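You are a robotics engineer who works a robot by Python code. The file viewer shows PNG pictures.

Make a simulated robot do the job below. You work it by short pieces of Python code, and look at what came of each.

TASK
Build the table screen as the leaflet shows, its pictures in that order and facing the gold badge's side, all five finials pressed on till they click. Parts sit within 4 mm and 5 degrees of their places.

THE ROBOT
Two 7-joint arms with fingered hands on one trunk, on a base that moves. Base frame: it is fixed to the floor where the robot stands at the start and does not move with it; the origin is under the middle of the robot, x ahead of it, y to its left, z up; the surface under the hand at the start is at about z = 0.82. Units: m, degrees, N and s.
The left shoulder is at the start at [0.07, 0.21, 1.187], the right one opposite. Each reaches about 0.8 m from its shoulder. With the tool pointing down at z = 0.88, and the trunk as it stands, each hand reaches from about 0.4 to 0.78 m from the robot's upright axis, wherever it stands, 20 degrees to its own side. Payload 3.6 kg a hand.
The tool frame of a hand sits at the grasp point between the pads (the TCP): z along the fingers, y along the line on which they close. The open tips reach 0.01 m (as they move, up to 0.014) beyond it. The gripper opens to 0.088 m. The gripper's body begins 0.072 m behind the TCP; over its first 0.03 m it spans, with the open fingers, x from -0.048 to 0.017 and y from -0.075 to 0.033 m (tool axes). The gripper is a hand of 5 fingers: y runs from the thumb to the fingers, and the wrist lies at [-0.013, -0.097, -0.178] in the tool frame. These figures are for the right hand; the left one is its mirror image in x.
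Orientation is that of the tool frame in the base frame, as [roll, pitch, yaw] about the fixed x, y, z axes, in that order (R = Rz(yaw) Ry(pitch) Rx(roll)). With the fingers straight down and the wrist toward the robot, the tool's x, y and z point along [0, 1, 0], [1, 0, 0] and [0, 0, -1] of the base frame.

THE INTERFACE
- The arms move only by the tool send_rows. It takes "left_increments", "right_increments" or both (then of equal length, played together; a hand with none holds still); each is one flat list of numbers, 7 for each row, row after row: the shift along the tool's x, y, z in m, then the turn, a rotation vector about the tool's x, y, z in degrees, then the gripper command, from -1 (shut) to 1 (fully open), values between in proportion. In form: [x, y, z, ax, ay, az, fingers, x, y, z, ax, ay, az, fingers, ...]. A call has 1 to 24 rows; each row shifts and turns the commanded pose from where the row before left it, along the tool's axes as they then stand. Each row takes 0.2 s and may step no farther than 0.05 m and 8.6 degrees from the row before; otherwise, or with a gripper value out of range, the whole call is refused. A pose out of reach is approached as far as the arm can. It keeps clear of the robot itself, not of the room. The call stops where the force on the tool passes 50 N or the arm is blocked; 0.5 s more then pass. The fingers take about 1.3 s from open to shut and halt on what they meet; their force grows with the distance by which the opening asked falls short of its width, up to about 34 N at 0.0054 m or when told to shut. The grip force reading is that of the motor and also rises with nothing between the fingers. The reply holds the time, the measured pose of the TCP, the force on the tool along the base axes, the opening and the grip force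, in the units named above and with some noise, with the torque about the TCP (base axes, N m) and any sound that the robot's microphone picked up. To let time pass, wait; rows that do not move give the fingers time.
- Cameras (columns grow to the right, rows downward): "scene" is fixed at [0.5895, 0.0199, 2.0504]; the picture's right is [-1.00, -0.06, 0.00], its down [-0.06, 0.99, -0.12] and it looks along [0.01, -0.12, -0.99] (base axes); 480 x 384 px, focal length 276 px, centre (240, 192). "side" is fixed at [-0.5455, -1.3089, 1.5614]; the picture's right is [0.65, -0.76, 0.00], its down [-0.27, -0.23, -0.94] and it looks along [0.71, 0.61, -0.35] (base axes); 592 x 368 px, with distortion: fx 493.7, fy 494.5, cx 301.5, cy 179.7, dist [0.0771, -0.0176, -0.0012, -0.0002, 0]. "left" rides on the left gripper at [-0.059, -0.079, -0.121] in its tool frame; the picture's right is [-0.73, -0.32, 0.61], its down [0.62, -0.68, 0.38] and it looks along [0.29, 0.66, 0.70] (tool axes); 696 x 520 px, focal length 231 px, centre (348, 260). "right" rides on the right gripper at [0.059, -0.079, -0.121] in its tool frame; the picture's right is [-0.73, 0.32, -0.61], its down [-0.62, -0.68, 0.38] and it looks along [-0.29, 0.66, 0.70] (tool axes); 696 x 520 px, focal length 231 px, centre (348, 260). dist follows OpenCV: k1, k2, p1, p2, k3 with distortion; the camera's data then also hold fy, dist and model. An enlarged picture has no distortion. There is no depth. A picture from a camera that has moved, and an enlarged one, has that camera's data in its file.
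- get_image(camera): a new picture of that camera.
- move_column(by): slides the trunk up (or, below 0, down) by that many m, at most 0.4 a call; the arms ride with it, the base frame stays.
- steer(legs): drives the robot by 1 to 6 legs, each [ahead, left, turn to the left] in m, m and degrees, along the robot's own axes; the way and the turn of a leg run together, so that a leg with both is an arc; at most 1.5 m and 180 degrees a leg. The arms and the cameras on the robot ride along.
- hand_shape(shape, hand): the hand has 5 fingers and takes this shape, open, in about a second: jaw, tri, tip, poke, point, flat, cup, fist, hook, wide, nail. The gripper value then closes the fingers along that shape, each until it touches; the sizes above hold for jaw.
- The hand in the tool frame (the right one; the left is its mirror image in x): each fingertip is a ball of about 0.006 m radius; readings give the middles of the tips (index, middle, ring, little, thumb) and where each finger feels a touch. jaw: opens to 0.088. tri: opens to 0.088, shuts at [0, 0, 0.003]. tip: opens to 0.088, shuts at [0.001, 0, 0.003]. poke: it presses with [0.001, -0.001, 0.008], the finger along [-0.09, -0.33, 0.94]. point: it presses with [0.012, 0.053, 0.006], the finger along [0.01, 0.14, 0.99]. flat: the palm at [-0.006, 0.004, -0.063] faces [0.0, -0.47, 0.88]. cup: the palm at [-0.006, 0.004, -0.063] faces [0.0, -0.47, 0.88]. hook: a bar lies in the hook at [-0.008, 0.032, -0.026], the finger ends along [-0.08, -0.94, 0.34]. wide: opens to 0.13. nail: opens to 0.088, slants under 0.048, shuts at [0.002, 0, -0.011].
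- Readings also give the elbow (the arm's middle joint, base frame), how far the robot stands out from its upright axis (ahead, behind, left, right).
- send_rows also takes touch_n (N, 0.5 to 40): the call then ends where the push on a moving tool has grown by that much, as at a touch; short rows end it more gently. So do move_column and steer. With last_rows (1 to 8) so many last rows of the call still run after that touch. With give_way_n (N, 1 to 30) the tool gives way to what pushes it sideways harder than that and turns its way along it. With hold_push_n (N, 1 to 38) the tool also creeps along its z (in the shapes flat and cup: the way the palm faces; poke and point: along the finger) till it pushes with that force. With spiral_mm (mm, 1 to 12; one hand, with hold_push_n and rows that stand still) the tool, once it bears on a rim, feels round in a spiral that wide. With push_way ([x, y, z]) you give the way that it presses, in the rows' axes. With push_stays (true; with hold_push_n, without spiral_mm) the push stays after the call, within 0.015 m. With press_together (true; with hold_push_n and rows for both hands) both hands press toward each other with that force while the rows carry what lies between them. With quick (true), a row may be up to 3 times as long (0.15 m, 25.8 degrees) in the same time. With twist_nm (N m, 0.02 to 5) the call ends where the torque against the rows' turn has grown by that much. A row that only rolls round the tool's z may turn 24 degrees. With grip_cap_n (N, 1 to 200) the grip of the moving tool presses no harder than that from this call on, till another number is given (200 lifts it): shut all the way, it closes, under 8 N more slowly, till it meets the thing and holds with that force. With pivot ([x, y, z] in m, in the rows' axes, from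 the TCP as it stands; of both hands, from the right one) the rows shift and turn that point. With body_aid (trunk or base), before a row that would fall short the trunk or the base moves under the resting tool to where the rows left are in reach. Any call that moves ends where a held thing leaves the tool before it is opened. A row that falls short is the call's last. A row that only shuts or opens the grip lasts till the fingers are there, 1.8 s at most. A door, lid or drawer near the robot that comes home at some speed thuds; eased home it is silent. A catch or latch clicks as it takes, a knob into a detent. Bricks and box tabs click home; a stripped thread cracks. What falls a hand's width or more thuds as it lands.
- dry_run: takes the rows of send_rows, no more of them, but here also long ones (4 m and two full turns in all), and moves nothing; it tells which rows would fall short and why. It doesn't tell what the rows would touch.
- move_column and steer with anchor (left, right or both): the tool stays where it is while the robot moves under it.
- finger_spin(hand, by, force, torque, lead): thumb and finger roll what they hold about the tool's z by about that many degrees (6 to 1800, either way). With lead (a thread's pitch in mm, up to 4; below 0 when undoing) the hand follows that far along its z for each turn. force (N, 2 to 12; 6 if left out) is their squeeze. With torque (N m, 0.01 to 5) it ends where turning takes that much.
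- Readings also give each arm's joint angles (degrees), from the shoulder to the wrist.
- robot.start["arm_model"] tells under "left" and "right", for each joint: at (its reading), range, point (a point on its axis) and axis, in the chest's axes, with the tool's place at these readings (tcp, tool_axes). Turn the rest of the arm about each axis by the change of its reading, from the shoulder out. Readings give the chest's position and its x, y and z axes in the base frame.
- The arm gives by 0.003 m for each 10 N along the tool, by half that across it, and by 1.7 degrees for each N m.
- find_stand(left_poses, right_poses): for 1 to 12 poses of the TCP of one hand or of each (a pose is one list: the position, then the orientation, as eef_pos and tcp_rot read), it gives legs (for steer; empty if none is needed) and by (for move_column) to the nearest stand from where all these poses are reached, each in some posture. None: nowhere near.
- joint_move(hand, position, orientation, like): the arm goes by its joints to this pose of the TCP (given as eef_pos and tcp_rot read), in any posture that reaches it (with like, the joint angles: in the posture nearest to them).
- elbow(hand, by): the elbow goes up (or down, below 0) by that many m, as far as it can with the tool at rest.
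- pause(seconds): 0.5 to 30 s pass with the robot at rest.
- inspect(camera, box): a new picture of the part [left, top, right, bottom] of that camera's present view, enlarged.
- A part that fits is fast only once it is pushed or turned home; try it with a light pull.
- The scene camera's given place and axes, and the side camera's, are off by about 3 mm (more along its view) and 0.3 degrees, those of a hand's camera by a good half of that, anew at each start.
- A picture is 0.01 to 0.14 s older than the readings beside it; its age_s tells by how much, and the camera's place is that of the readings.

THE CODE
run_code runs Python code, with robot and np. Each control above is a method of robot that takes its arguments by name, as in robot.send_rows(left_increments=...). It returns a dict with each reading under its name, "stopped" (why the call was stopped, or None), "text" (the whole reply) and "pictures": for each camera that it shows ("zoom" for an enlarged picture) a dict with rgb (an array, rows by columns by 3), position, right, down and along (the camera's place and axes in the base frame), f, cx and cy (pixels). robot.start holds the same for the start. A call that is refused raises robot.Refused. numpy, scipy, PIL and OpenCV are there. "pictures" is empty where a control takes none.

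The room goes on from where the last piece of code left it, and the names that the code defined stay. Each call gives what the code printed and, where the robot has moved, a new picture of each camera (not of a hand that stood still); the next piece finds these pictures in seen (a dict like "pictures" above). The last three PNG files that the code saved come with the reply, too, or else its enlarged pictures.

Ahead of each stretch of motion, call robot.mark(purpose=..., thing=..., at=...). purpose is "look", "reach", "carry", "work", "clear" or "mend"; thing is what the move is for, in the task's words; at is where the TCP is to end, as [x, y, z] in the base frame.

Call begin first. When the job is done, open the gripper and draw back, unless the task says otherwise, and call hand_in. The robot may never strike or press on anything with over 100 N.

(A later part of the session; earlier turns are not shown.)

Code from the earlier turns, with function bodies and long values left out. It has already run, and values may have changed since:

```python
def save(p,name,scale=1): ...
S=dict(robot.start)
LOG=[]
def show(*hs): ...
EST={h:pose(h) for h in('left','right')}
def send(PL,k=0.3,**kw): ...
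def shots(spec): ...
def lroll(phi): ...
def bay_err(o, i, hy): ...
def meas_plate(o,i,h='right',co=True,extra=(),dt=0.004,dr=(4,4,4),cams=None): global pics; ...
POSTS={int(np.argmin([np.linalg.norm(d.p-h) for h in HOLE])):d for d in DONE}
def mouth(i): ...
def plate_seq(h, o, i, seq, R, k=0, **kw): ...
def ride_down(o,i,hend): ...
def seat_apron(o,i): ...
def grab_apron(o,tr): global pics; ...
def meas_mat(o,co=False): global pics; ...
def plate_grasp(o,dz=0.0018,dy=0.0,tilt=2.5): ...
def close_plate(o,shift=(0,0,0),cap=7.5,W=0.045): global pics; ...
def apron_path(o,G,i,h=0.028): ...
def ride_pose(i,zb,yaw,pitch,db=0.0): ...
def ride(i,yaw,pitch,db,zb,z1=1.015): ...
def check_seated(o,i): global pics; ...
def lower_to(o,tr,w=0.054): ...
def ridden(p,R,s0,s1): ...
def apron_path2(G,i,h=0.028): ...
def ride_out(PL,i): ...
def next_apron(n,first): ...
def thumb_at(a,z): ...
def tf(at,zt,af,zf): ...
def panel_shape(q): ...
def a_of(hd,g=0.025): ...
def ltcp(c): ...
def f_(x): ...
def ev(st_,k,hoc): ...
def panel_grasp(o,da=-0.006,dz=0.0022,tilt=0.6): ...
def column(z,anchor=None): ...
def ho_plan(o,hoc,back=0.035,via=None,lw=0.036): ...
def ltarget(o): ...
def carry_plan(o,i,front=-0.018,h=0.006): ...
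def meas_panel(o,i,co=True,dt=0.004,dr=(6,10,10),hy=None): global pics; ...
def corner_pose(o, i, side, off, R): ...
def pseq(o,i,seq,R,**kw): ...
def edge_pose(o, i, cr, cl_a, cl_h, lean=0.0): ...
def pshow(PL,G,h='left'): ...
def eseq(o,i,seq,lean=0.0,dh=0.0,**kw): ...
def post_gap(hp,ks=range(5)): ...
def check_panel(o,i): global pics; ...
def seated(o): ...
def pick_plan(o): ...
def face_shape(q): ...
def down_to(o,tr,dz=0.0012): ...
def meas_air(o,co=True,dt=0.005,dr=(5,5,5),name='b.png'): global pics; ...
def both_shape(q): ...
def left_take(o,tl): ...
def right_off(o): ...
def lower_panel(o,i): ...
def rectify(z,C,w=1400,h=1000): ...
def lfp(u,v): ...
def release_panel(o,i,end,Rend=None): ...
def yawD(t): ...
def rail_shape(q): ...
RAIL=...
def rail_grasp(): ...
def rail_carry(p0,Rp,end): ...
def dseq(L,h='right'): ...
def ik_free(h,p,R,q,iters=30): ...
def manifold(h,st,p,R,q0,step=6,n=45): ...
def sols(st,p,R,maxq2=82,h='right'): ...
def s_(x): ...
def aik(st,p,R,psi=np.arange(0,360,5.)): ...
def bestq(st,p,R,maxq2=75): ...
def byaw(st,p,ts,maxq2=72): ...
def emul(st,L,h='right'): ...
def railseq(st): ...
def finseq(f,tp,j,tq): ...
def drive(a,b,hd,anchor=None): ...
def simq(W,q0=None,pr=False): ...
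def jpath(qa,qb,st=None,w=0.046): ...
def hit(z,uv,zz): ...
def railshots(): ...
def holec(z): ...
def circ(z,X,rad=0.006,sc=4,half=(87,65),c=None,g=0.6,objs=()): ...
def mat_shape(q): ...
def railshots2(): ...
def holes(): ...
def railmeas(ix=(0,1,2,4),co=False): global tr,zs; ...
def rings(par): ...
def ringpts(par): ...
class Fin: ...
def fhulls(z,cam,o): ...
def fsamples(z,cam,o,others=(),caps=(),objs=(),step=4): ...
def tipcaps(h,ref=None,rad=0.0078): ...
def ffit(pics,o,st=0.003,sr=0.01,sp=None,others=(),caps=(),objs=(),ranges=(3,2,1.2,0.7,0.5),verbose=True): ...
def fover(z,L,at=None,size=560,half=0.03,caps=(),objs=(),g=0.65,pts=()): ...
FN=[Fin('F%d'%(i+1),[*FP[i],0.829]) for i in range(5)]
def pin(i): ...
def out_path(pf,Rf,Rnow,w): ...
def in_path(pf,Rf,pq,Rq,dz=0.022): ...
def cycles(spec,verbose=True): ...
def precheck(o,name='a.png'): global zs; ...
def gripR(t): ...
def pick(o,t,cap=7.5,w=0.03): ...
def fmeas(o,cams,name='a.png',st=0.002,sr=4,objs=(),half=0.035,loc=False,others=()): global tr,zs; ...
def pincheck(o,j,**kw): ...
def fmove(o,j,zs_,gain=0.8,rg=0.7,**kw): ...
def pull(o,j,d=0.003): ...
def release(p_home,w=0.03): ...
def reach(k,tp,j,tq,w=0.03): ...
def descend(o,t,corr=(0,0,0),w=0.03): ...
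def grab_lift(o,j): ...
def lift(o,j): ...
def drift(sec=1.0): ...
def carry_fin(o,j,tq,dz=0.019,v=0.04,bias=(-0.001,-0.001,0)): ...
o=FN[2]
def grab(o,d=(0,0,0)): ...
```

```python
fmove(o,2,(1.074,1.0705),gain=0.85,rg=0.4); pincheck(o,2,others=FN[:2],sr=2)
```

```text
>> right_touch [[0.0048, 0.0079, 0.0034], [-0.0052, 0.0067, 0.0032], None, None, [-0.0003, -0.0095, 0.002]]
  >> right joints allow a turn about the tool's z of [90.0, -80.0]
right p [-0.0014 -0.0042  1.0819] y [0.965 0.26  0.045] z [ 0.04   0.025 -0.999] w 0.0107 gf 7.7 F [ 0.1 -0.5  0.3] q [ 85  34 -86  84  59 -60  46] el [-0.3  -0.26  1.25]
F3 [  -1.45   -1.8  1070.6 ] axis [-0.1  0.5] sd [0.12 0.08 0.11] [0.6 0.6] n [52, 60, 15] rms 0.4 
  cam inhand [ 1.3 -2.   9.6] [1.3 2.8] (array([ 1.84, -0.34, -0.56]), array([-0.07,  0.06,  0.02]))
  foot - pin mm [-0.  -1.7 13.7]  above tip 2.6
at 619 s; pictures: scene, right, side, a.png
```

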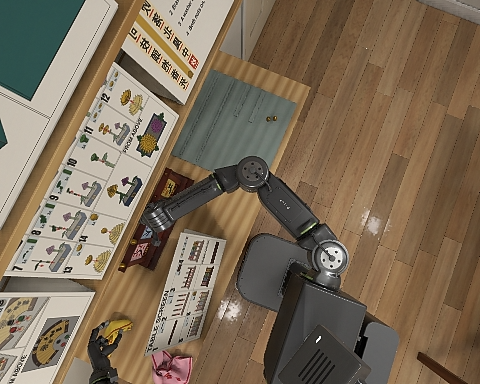

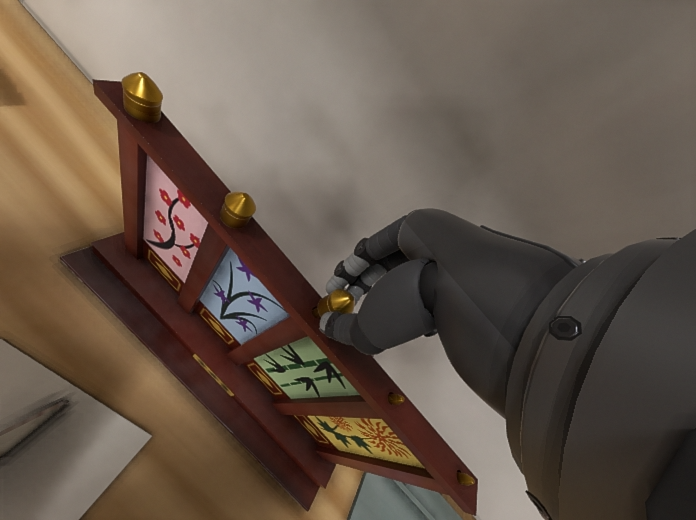

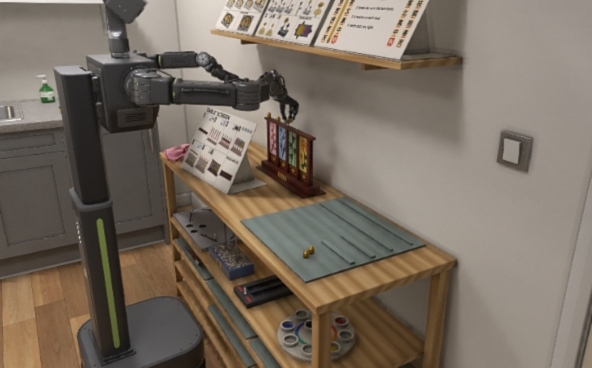

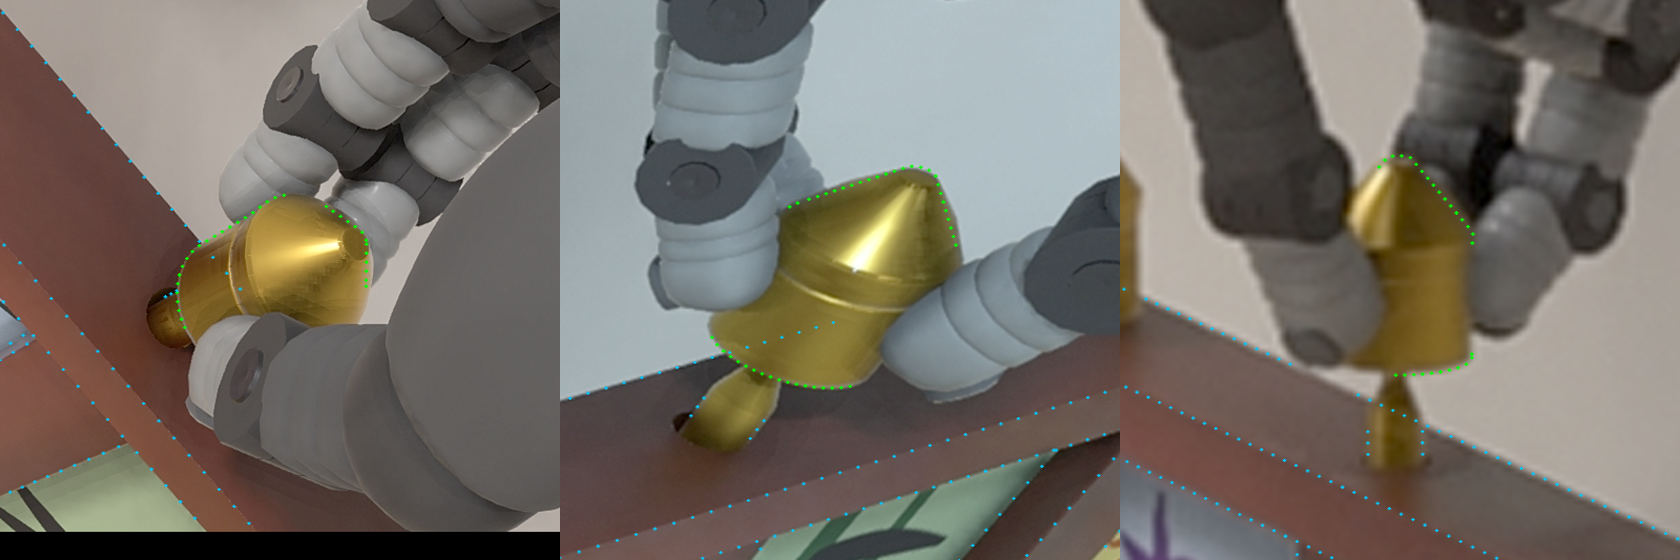

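```python
r=fmove(o,2,(1.0695,1.0675,1.065,1.0625,1.060,1.058,1.0565,1.055,1.0535),gain=0.45,rg=0.0,touch_n=3.5); pincheck(o,2,others=FN[:2],sr=2,st=0.003)
```

```text
STOPPED: stopped in row 9 (right hand): the force on the tool changed by as much as was asked; the commanded pose now lies on the row's line, as far along as the tool got
  >> right_touch [[0.0049, 0.0074, 0.0035], [-0.0034, 0.0062, 0.0031], None, None, [0.0005, -0.0082, 0.002]]
  >> right joints allow a turn about the tool's z of [90.0, -80.0]
  >> heard snap
  >> stopped in row 9 (right hand) the force on the tool changed by as much as was asked; the commanded pose now lies on the row's line, as far along as the tool got
right p [ 0.0004 -0.0018  1.068 ] y [0.964 0.261 0.047] z [ 0.041  0.029 -0.999] w 0.0108 gf 6.8 F [-0.4  0.1  0.3] q [ 84  33 -87  84  58 -59  46] el [-0.3  -0.26  1.25]
F3 [  -0.75   -0.66 1056.94] axis [-0.4  0.6] sd [0.14 0.08 0.11] [0.6 0.7] n [51, 61, 15] rms 0.42 
  cam inhand [ 1.4 -1.8  9.4] [1.5 2.6] (array([ 0.5 ,  0.07, -1.56]), array([-0.13, -0.13, -0.12]))
  foot - pin mm [ 0.7 -0.6  0. ]  above tip -11.1
at 621 s; pictures: scene, right, side, a.png
```

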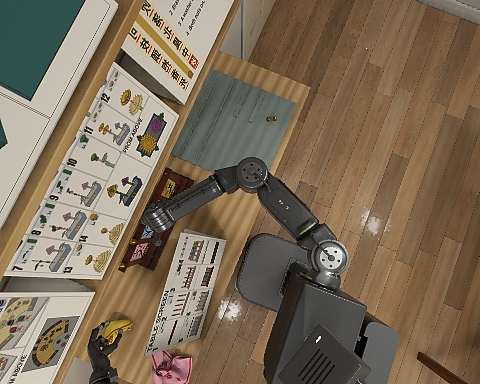

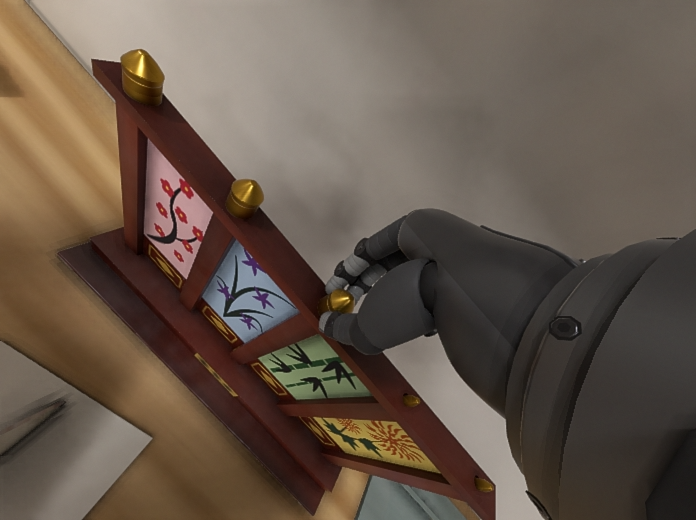

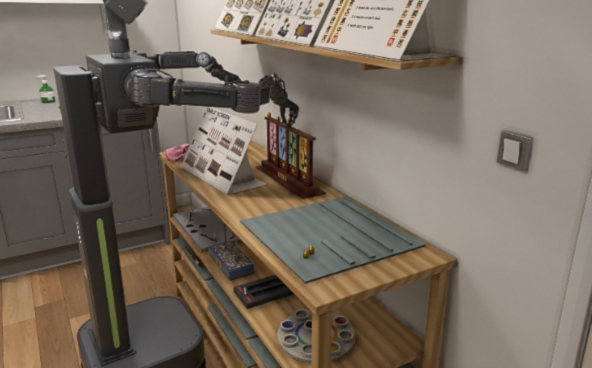

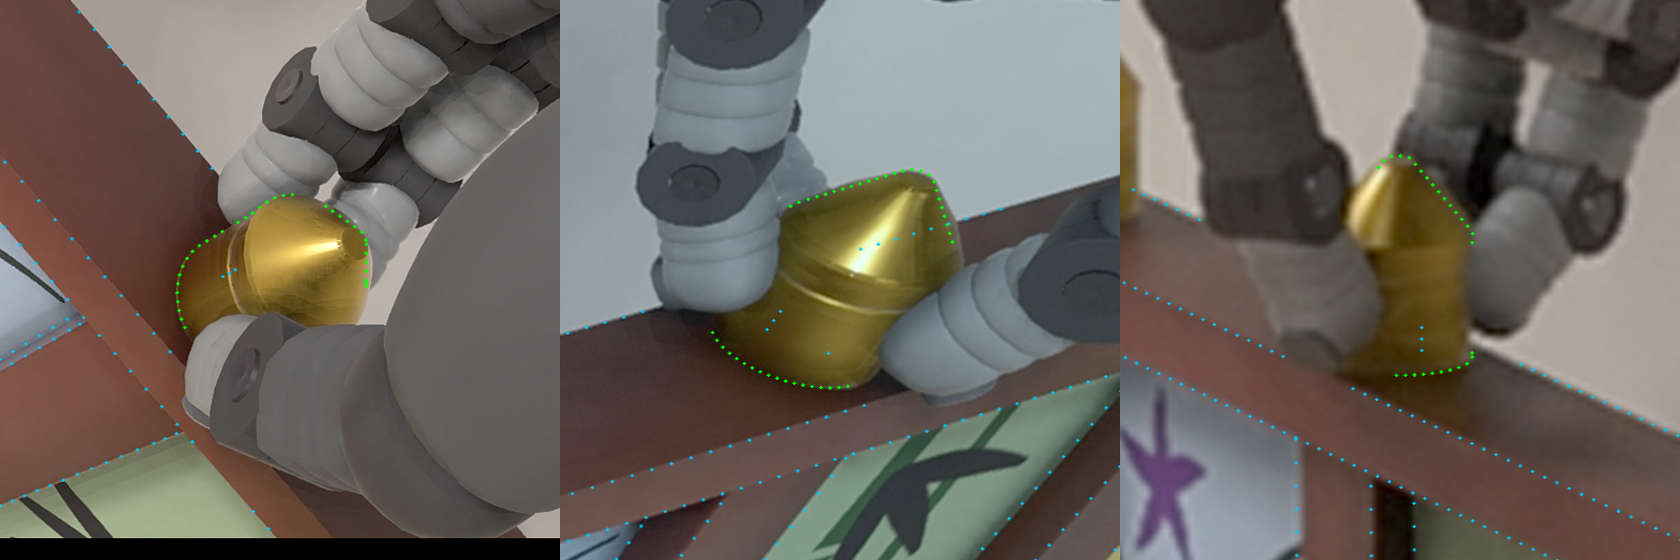

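```python
p_home=pull(o,2)
```

```text
>> left_mean force [-0.08, 0.28, 0.08]
  >> right_mean force [-0.27, 0.6, -2.42]
  >> right_touch [[0.0051, 0.0083, 0.0028], [-0.0044, 0.0065, 0.0026], None, None, [-0.0001, -0.0086, 0.0024]]
  >> right joints allow a turn about the tool's z of [90.0, -80.0]
right p [-0.0008 -0.0028  1.0685] y [0.964 0.261 0.047] z [ 0.041  0.029 -0.999] w 0.0107 gf 7.7 F [-0.4 -0.4 -3.3] q [ 84  33 -86  84  58 -59  46] el [-0.3  -0.26  1.25]
at 622 s; pictures: scene, side, a.png
```

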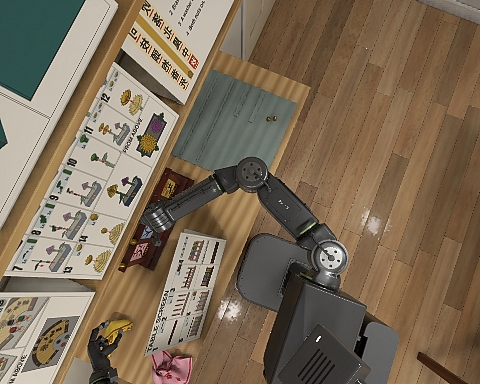

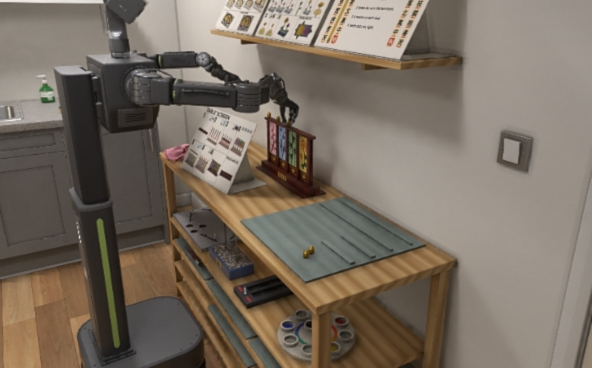

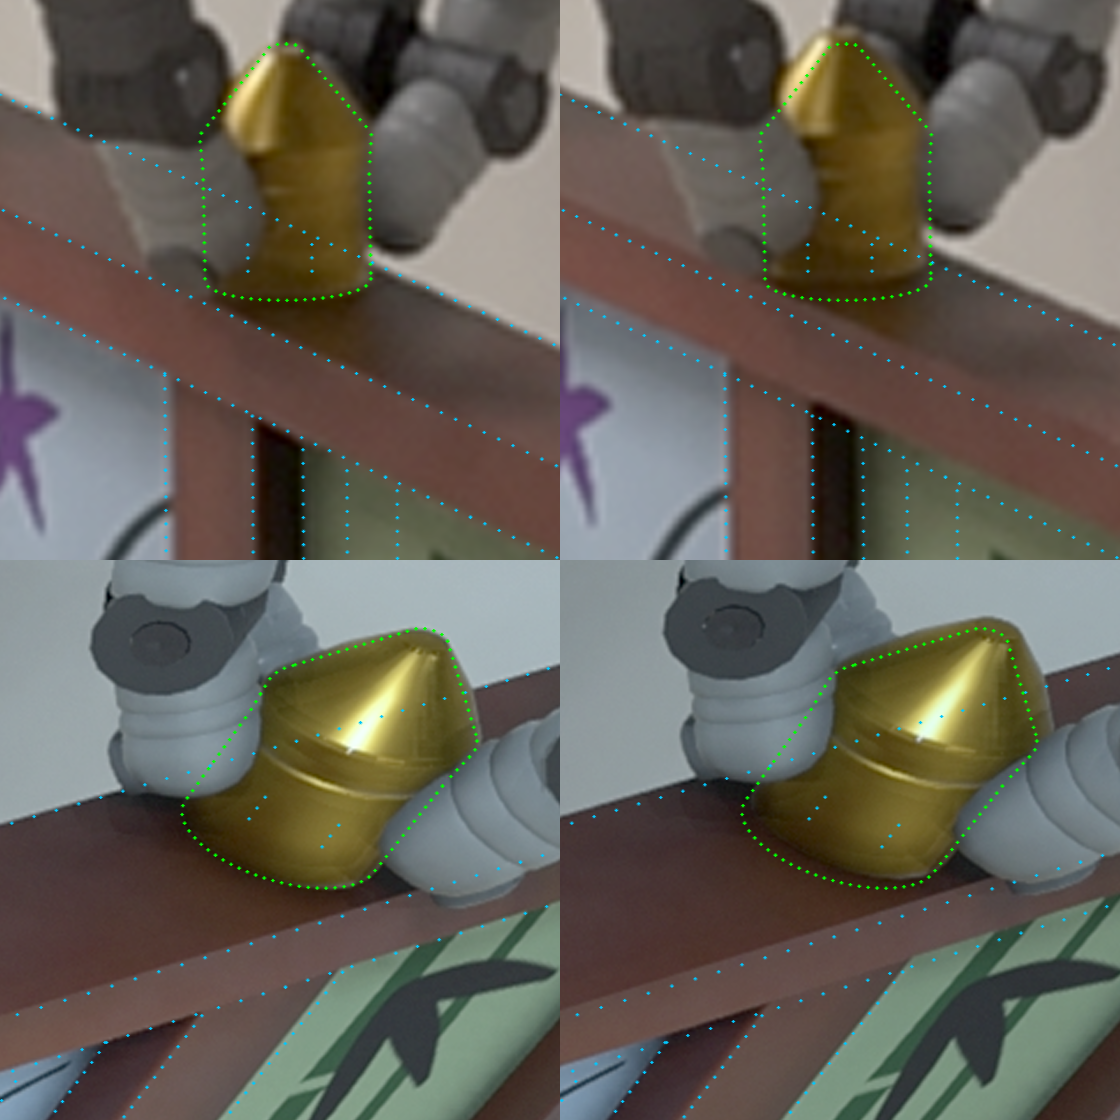

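```python
release(p_home); o.p=pin(2); o.R=np.eye(3)
reach(3,-45,1,15); precheck(FN[3])
zz=shots([('side',pin(2),6)]); save(fover(zz[0],FN[:3],half=0.13,size=1100,objs=[RAIL]+list(POSTS.values()),at=pin(2)),'b.png')
```

```text
>> right_touch [[0.0047, 0.0076, 0.0023], [-0.0044, 0.0056, 0.0042], None, None, [0.0011, -0.0089, 0.0025]]
  >> right joints allow a turn about the tool's z of [90.0, -80.0]
  >> left_mean force [-0.02, 0.08, 0.13]
  >> right_mean force [-0.09, -0.14, 0.48]
  >> right joints allow a turn about the tool's z of [90.0, -80.0]
every row is in reach
n 19 {'Ljm': (31, 18), 'Rjm': (14, 6), 'Rpost': (16, 0), 'Rtable': (39, 18), 'Rshelf': (47, 1)} {'right': [31, 85, -73, 66, 59, -19, 63]}
  >> right joints allow a turn about the tool's z of [90.0, 0.0]
right p [-0.2512 -0.6066  0.8817] y [ 0.704 -0.709  0.035] z [ 0.022 -0.027 -0.999] w 0.0315 gf 0.0 F [0.1 0.5 0.4] q [ 50  88 -94  70  54 -19  70] el [-0.53 -0.43  1.24]
n 19 err 0.0 minmargin 12 J 6 maxq2 90 maxstep 9 [ 84  44 -86  84  65 -55  35] [-0.33 -0.31  1.25]
every row is in reach
cam [-247.35 -607.1   828.99] axis [ 0. -0.] sd [0.07 0.09 0.05] [0. 0.] n [93] rms 0.4 
F4 [-249.35 -607.28  828.98] axis [-0. -0.] sd [0.2  0.26 0.05] [0. 0.] n [42] rms 0.33 
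axis in hand (EST) [-0.1 -1.3 51.9] (array([-1.59,  0.27,  0.85]), array([-0.1 ,  0.1 , -0.14])) cam [ 2.9 -0.3 51.8]
at 630 s; pictures: scene, right, side, a.png, b.png
```

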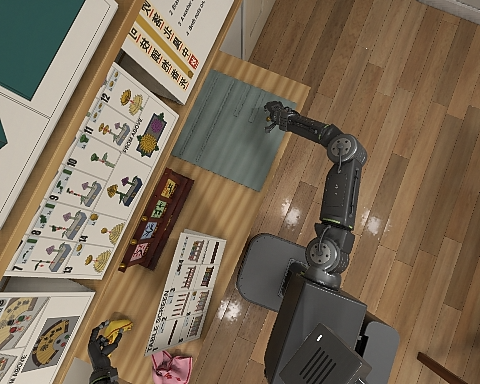

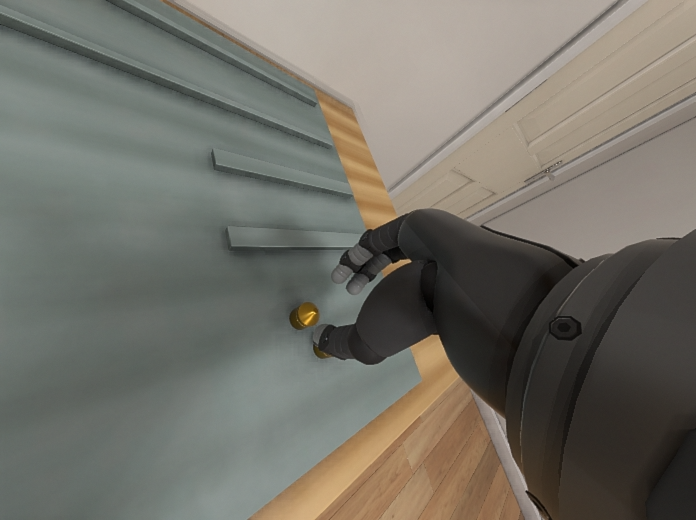

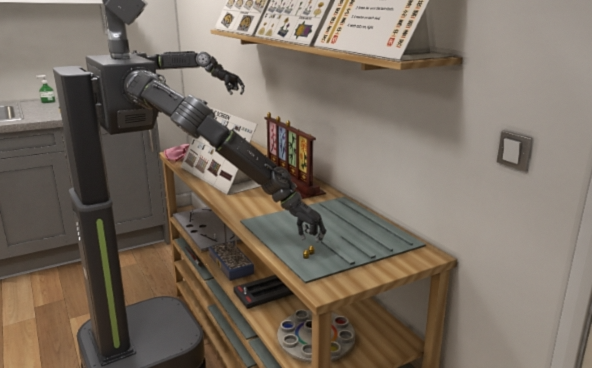

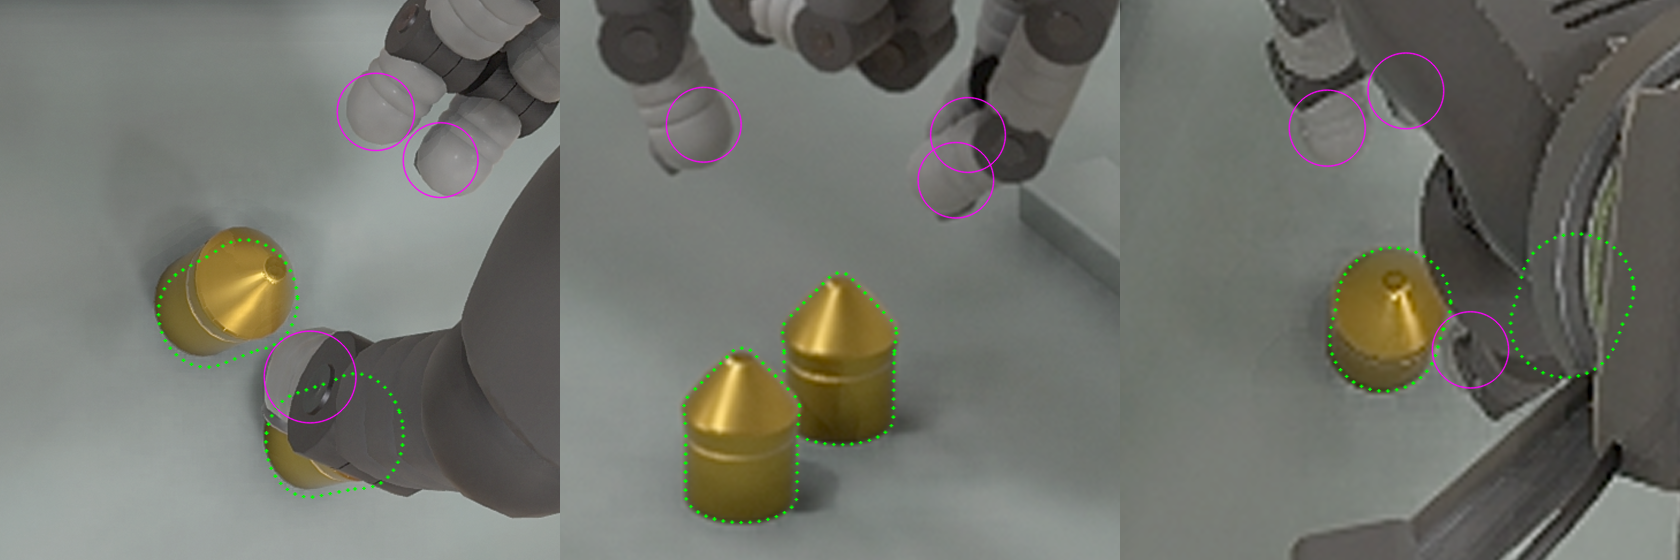

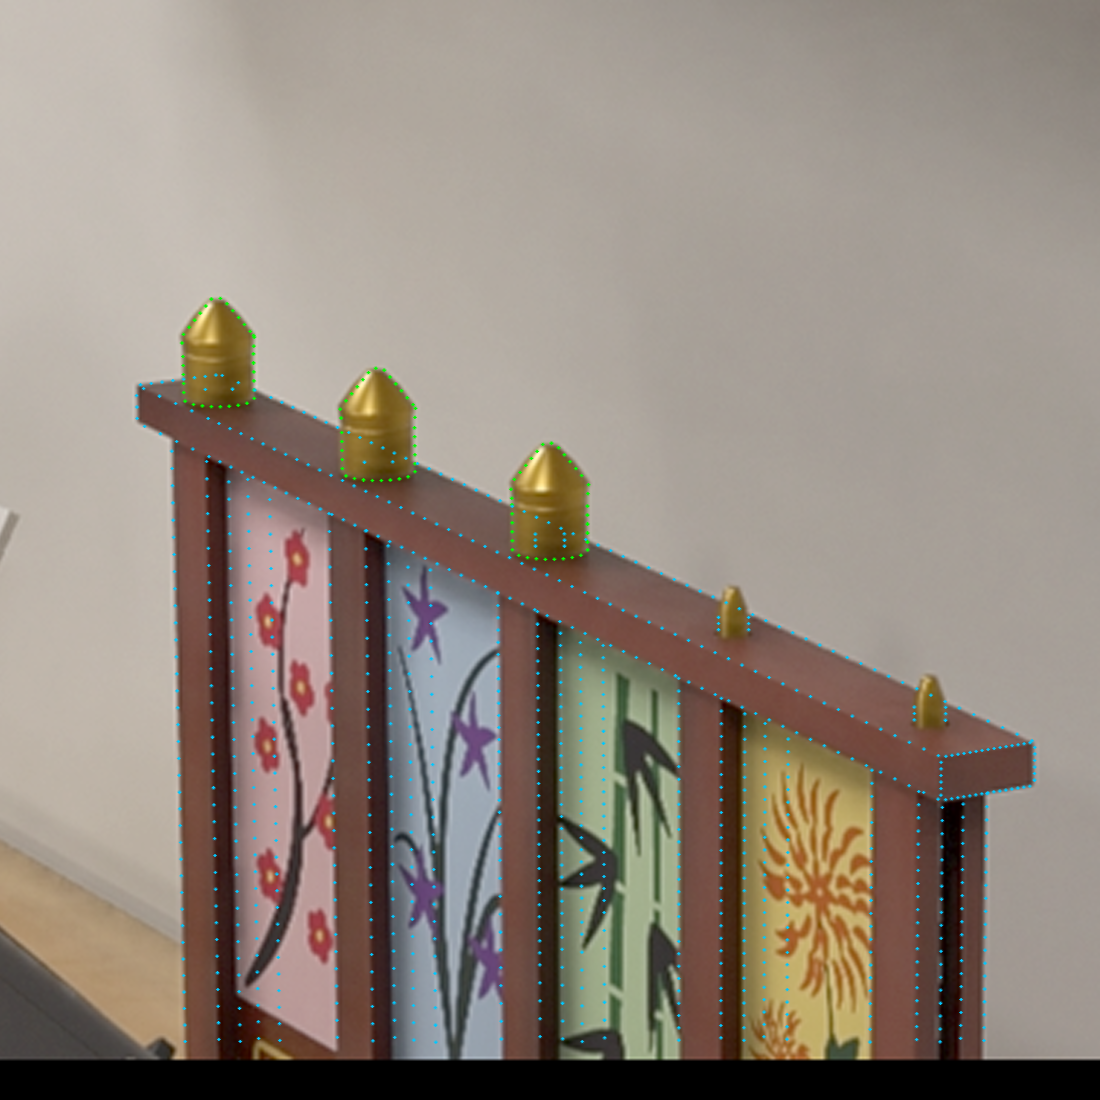

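```python
o=FN[3]; descend(o,-45,(0,0,0.0003))
```

```text
>> right joints allow a turn about the tool's z of [80.0, 0.0]
right p [-0.2517 -0.6064  0.8408] y [ 0.704 -0.709  0.035] z [ 0.023 -0.026 -0.999] w 0.0315 gf 0.0 F [-0.3 -0.  -0.5] q [ 45  82 -95  62  49 -14  78] el [-0.51 -0.43  1.22]
measured - wanted [-2.4  0.9  0.3] cam [-0.6 -1.3 -0.1]
at 631 s; pictures: scene, right, side, a.png
```

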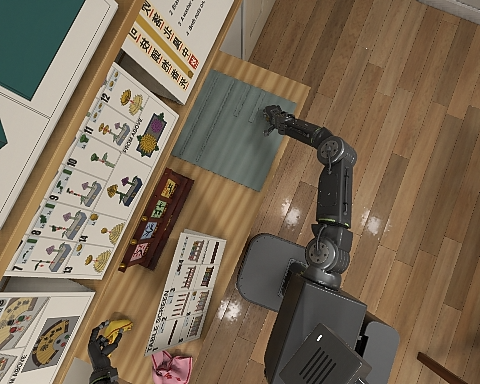

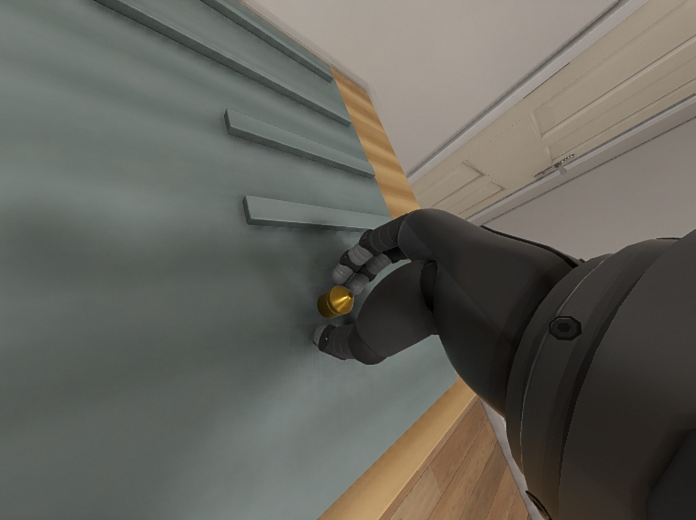

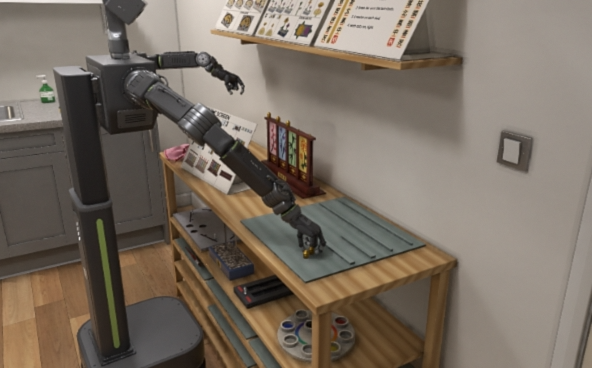

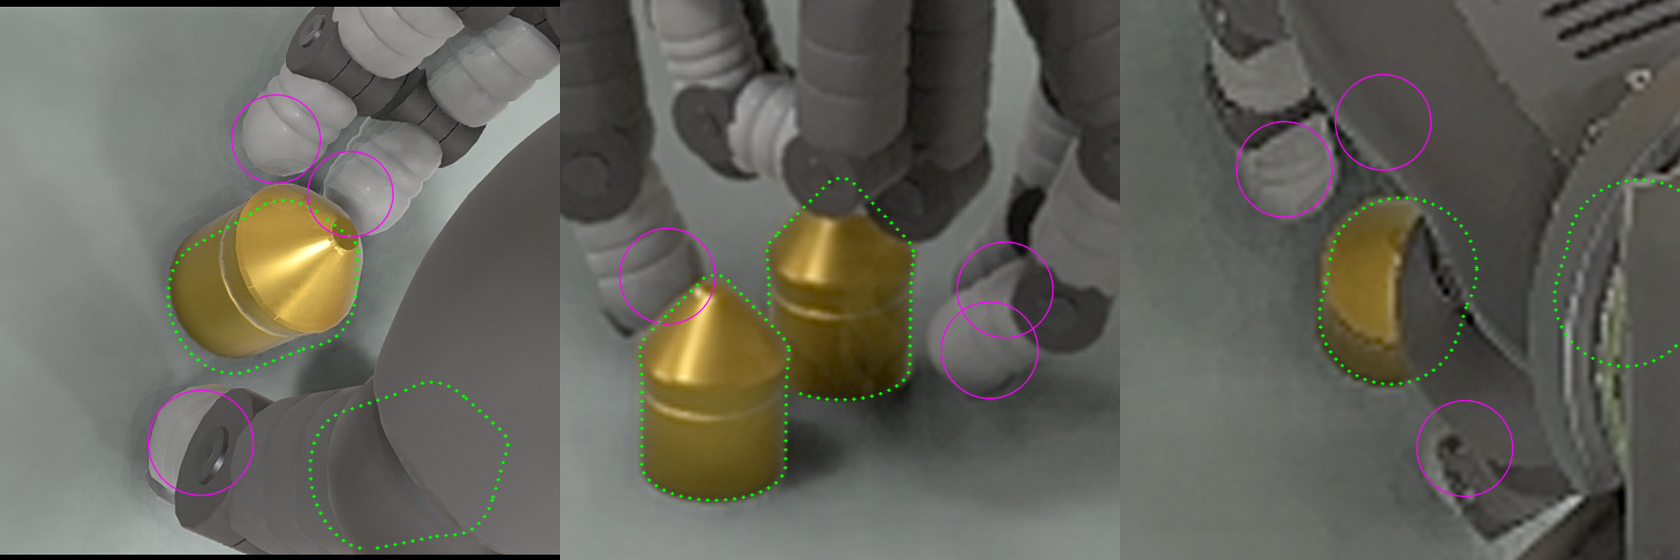

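```python
if grab(o,(0.0004,0.001,0.0)): lift(o,1)
else: fmeas(o,[('right',5),('side',6)],others=FN)
```

```text
>> left_mean force [-0.09, -0.05, 0.04]
  >> right_mean force [-0.04, -0.08, -0.11]
  >> right_touch [[0.006, 0.0084, 0.0018], [-0.004, 0.0078, 0.0011], None, None, [0.0011, -0.0074, 0.0019]]
  >> right joints allow a turn about the tool's z of [80.0, 0.0]
right p [-0.2504 -0.6082  0.8412] y [ 0.704 -0.709  0.035] z [ 0.022 -0.027 -0.999] w 0.0125 gf 7.4 F [ 0.1  0.7 -0.3] q [ 45  81 -96  62  50 -14  77] el [-0.51 -0.43  1.22]
[[0.0076, 0.013, 0.0032], [-0.008, 0.011, 0.003], [-0.0212, -0.0061, -0.0521], [-0.03, -0.0061, -0.0559], [0.0003, -0.0112, 0.0015]]
  >> right_touch [[0.0062, 0.0099, 0.0019], [-0.0051, 0.0076, 0.0018], None, None, [0.0002, -0.0075, 0.0022]]
  >> right joints allow a turn about the tool's z of [90.0, 0.0]
right p [-0.2462 -0.6045  0.8805] y [ 0.703 -0.71   0.038] z [ 0.028 -0.026 -0.999] w 0.0124 gf 7.7 F [-0.1 -0.1 -0.3] q [ 49  87 -93  70  54 -19  71] el [-0.53 -0.44  1.24]
[[0.0079, 0.0118, 0.0035], [-0.008, 0.011, 0.003], [-0.021, -0.0043, -0.0555], [-0.0308, -0.005, -0.0588], [-0.0012, -0.0115, 0.0021]]
F4 [-242.41 -603.44  869.32] axis [-3.6 -1.8] sd [0.11 0.15 0.18] [0.9 0.8] n [51, 16] rms 0.38 
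  cam inhand [ 2.6  0.3 10.3] [-3.5  0.9] (array([ 0.13, -0.19, -1.17]), array([ 0.16, -0.24, -0.19]))
at 635 s; pictures: scene, right, side, a.png
```

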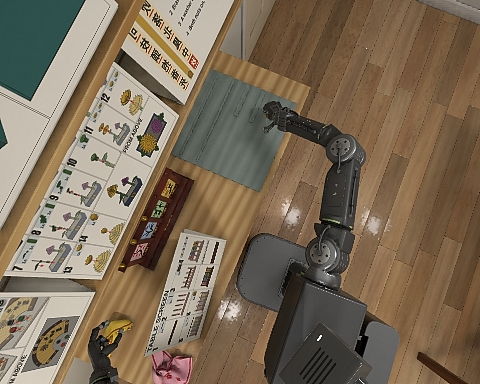

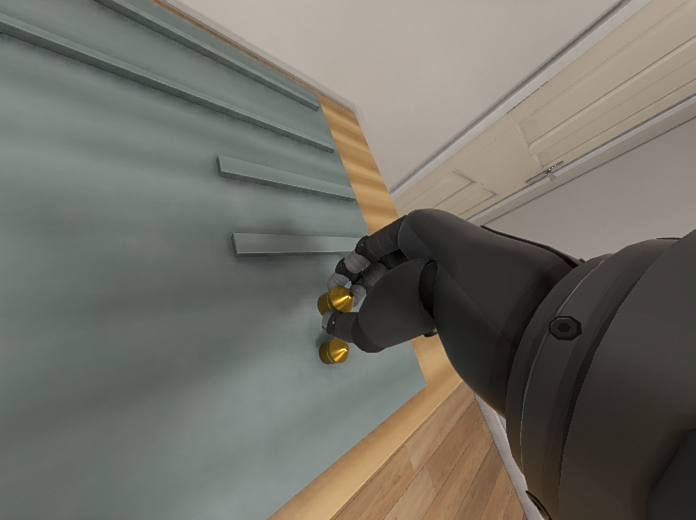

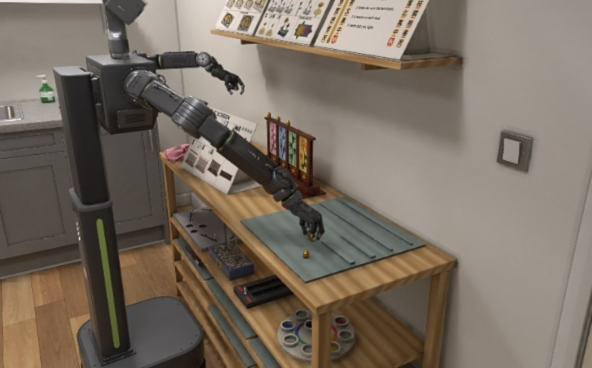

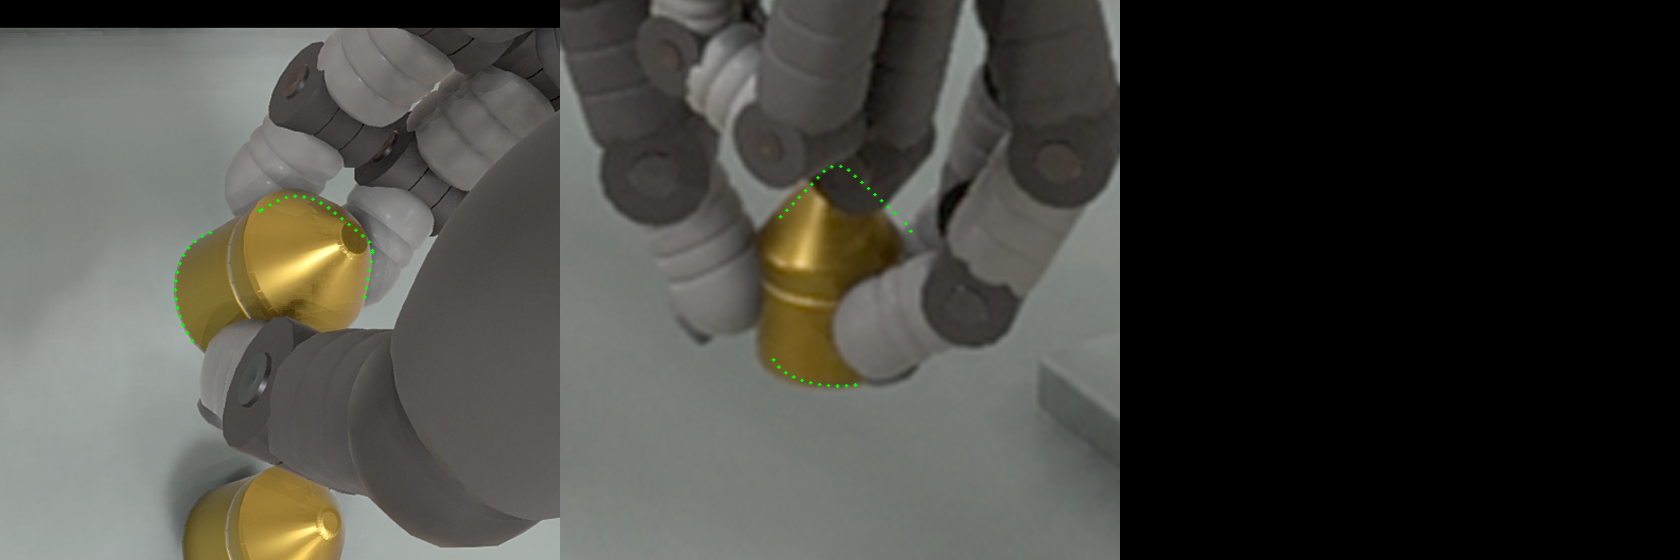

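```python
o.R=np.eye(3); o.p=EST['right'][0]+EST['right'][1]@[0.0015,0.0005,0.0114]
carry_fin(o,1,15,bias=(-0.0005,-0.0008,0)); pincheck(o,1,others=FN[:3],sr=2,st=0.003)
```

```text
every row is in reach
n 18 {'Ljm': (30, 17), 'Rjm': (12, 9), 'Rpost': (8, 17), 'Rtable': (45, 0), 'Rshelf': (45, 15)} {'right': [86, 44, -87, 85, 67, -57, 34]}
  >> right_touch [[0.0058, 0.0092, 0.003], [-0.005, 0.0072, 0.0031], None, None, [0.0022, -0.0066, 0.0017]]
  >> right joints allow a turn about the tool's z of [90.0, -70.0]
right p [-0.0029 -0.0917  1.0878] y [0.966 0.255 0.038] z [ 0.037  0.011 -0.999] w 0.0108 gf 6.8 F [-1.1  0.6 -0.2] q [ 80  44 -76  87  62 -62  34] el [-0.33 -0.31  1.23]
F4 [  -2.53  -86.79 1076.5 ] axis [ 0.5 -0.1] sd [0.12 0.07 0.09] [0.5 0.7] n [57, 74, 16] rms 0.43 
  cam inhand [ 3.9 -0.4  9.8] [-0.1  2.9] (array([ 0.9 ,  0.36, -1.11]), array([ 0.12, -0.27, -0.19]))
  foot - pin mm [-1.3  1.3 19.6]  above tip 8.5
at 640 s; pictures: scene, right, side, a.png
```

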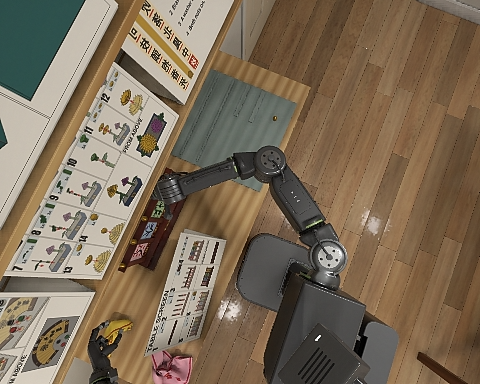

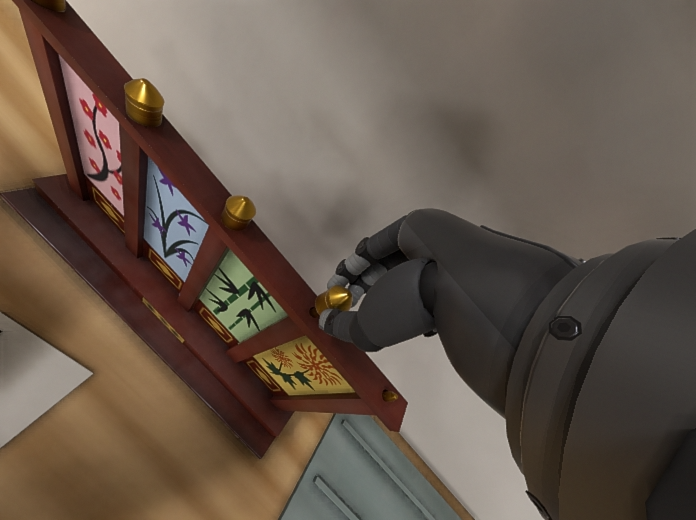

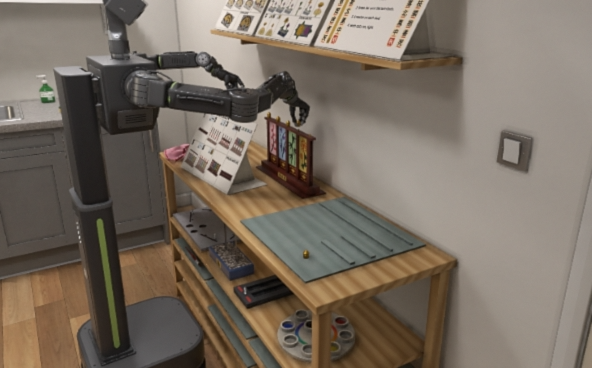

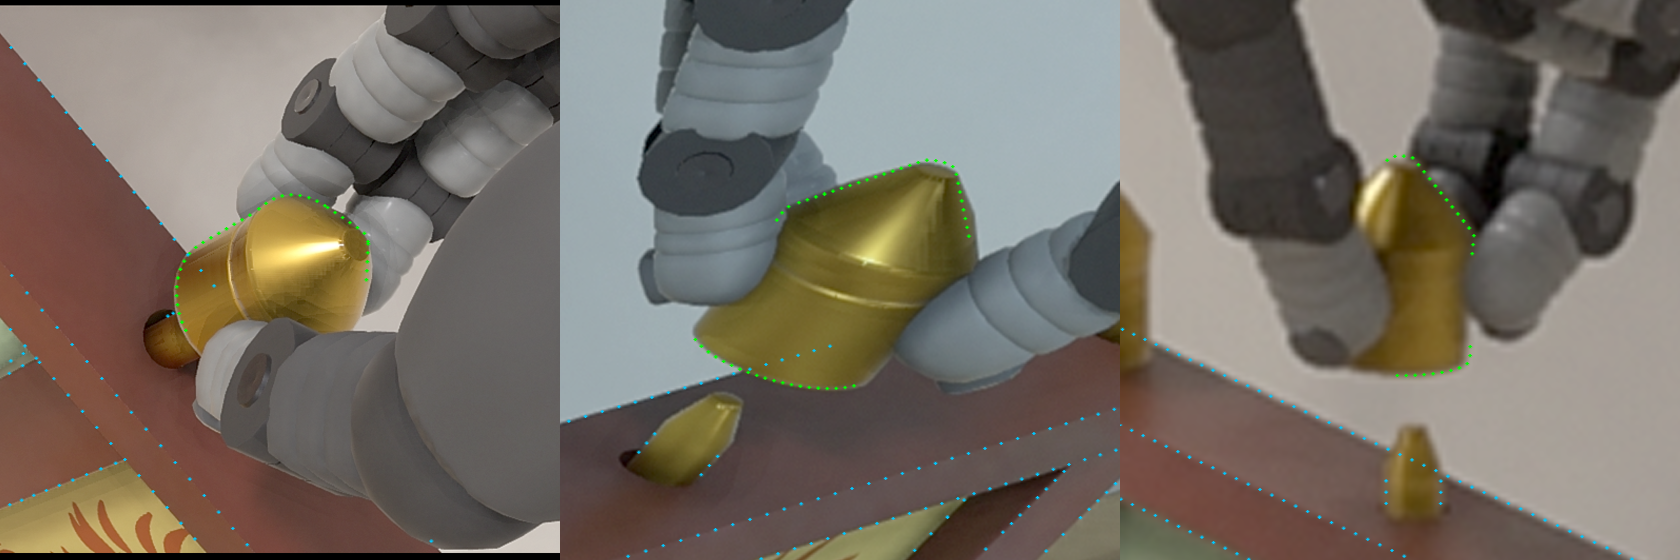

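```python
fmove(o,1,(1.0735,1.0705),gain=np.array([0.8,0.35,0]),rg=0.0); pincheck(o,1,others=FN[:3],sr=2)
```

```text
>> right_touch [[0.0055, 0.0083, 0.0027], [-0.0051, 0.0067, 0.0022], None, None, [0.0006, -0.0084, 0.0021]]
  >> right joints allow a turn about the tool's z of [90.0, -70.0]
right p [-0.0037 -0.0926  1.0821] y [0.966 0.255 0.038] z [ 0.037  0.011 -0.999] w 0.0111 gf 8.0 F [-0.9  0.3 -1.2] q [ 80  44 -77  87  61 -61  34] el [-0.33 -0.31  1.24]
F4 [  -2.17  -88.08 1071.2 ] axis [ 1.8 -0.3] sd [0.12 0.08 0.09] [0.6 0.6] n [59, 68, 16] rms 0.4 
  cam inhand [ 3.5 -0.7  9.7] [-0.6  4.1] (array([ 0.4 , -0.01, -0.53]), array([ 0.15, -0.25, -0.22]))
  foot - pin mm [-0.9  0.1 14.3]  above tip 3.2
at 641 s; pictures: scene, right, side, a.png
```

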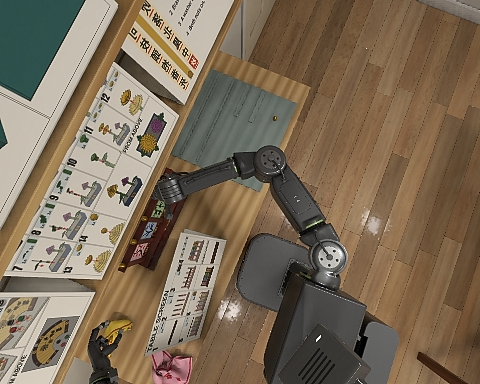

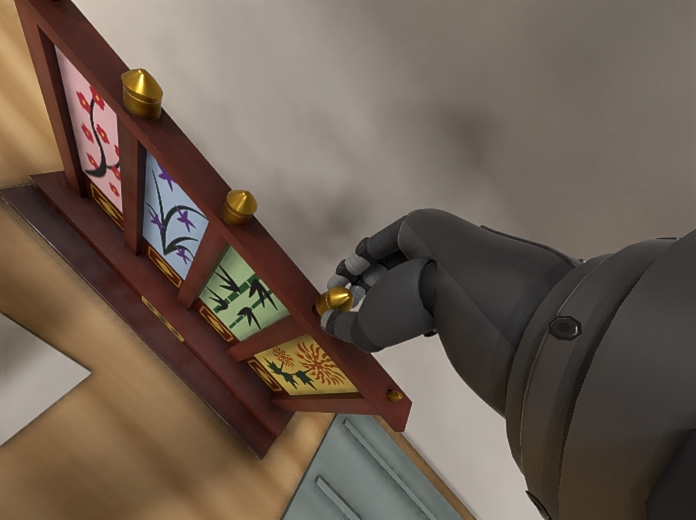

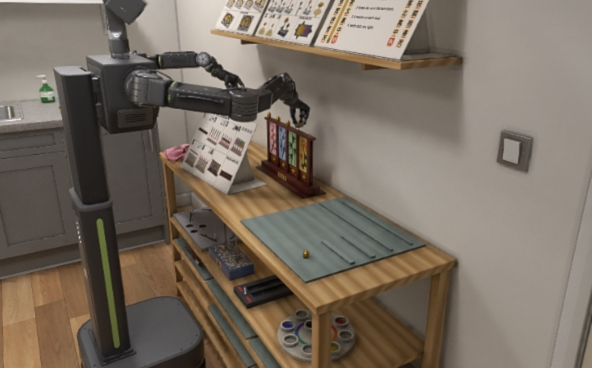

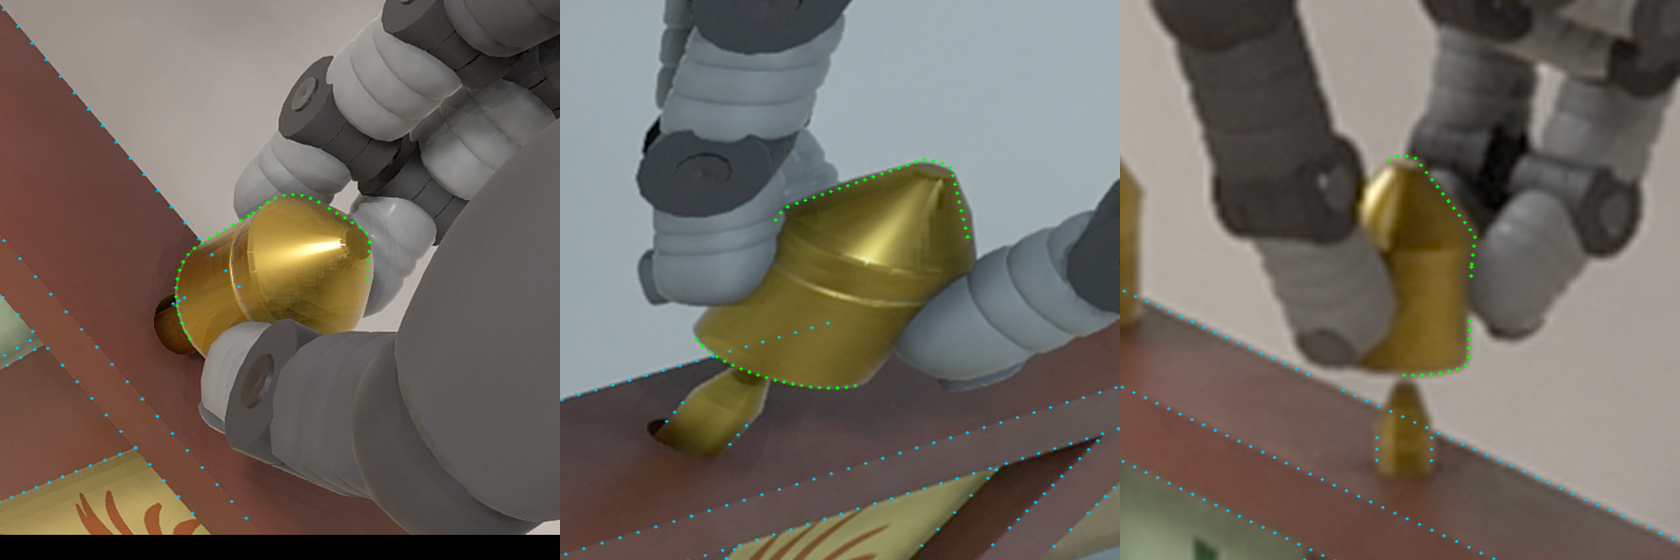

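```python
r=fmove(o,1,(1.069,1.0665,1.064,1.0615,1.0595,1.058,1.0565,1.055,1.0535),gain=0.6,rg=0.3,touch_n=3.5); pincheck(o,1,others=FN[:3],sr=2,st=0.003)
```

```text
STOPPED: stopped in row 9 (right hand): the force on the tool changed by as much as was asked; the commanded pose now lies on the row's line, as far along as the tool got
  >> right_touch [[0.0058, 0.0076, 0.0019], [-0.0049, 0.0073, 0.0012], None, None, [-0.0002, -0.0078, 0.0021]]
  >> right joints allow a turn about the tool's z of [90.0, -70.0]
  >> heard snap
  >> stopped in row 9 (right hand) the force on the tool changed by as much as was asked; the commanded pose now lies on the row's line, as far along as the tool got
right p [-0.0018 -0.0919  1.0688] y [0.965 0.257 0.049] z [ 0.049  0.008 -0.999] w 0.0118 gf 7.5 F [0.2 0.6 0. ] q [ 78  44 -78  87  59 -59  35] el [-0.33 -0.31  1.23]
F4 [  -1.07  -88.27 1057.45] axis [-0.5  0.6] sd [0.12 0.08 0.1 ] [0.6 0.7] n [51, 57, 17] rms 0.39 
  cam inhand [ 2.8 -0.7  9.6] [0.4 2.5] (array([ 1.69,  1.02, -1.74]), array([-0.03, -0.01, -0.19]))
  foot - pin mm [ 0.2 -0.1  0.5]  above tip -10.6
at 643 s; pictures: scene, right, side, a.png
```

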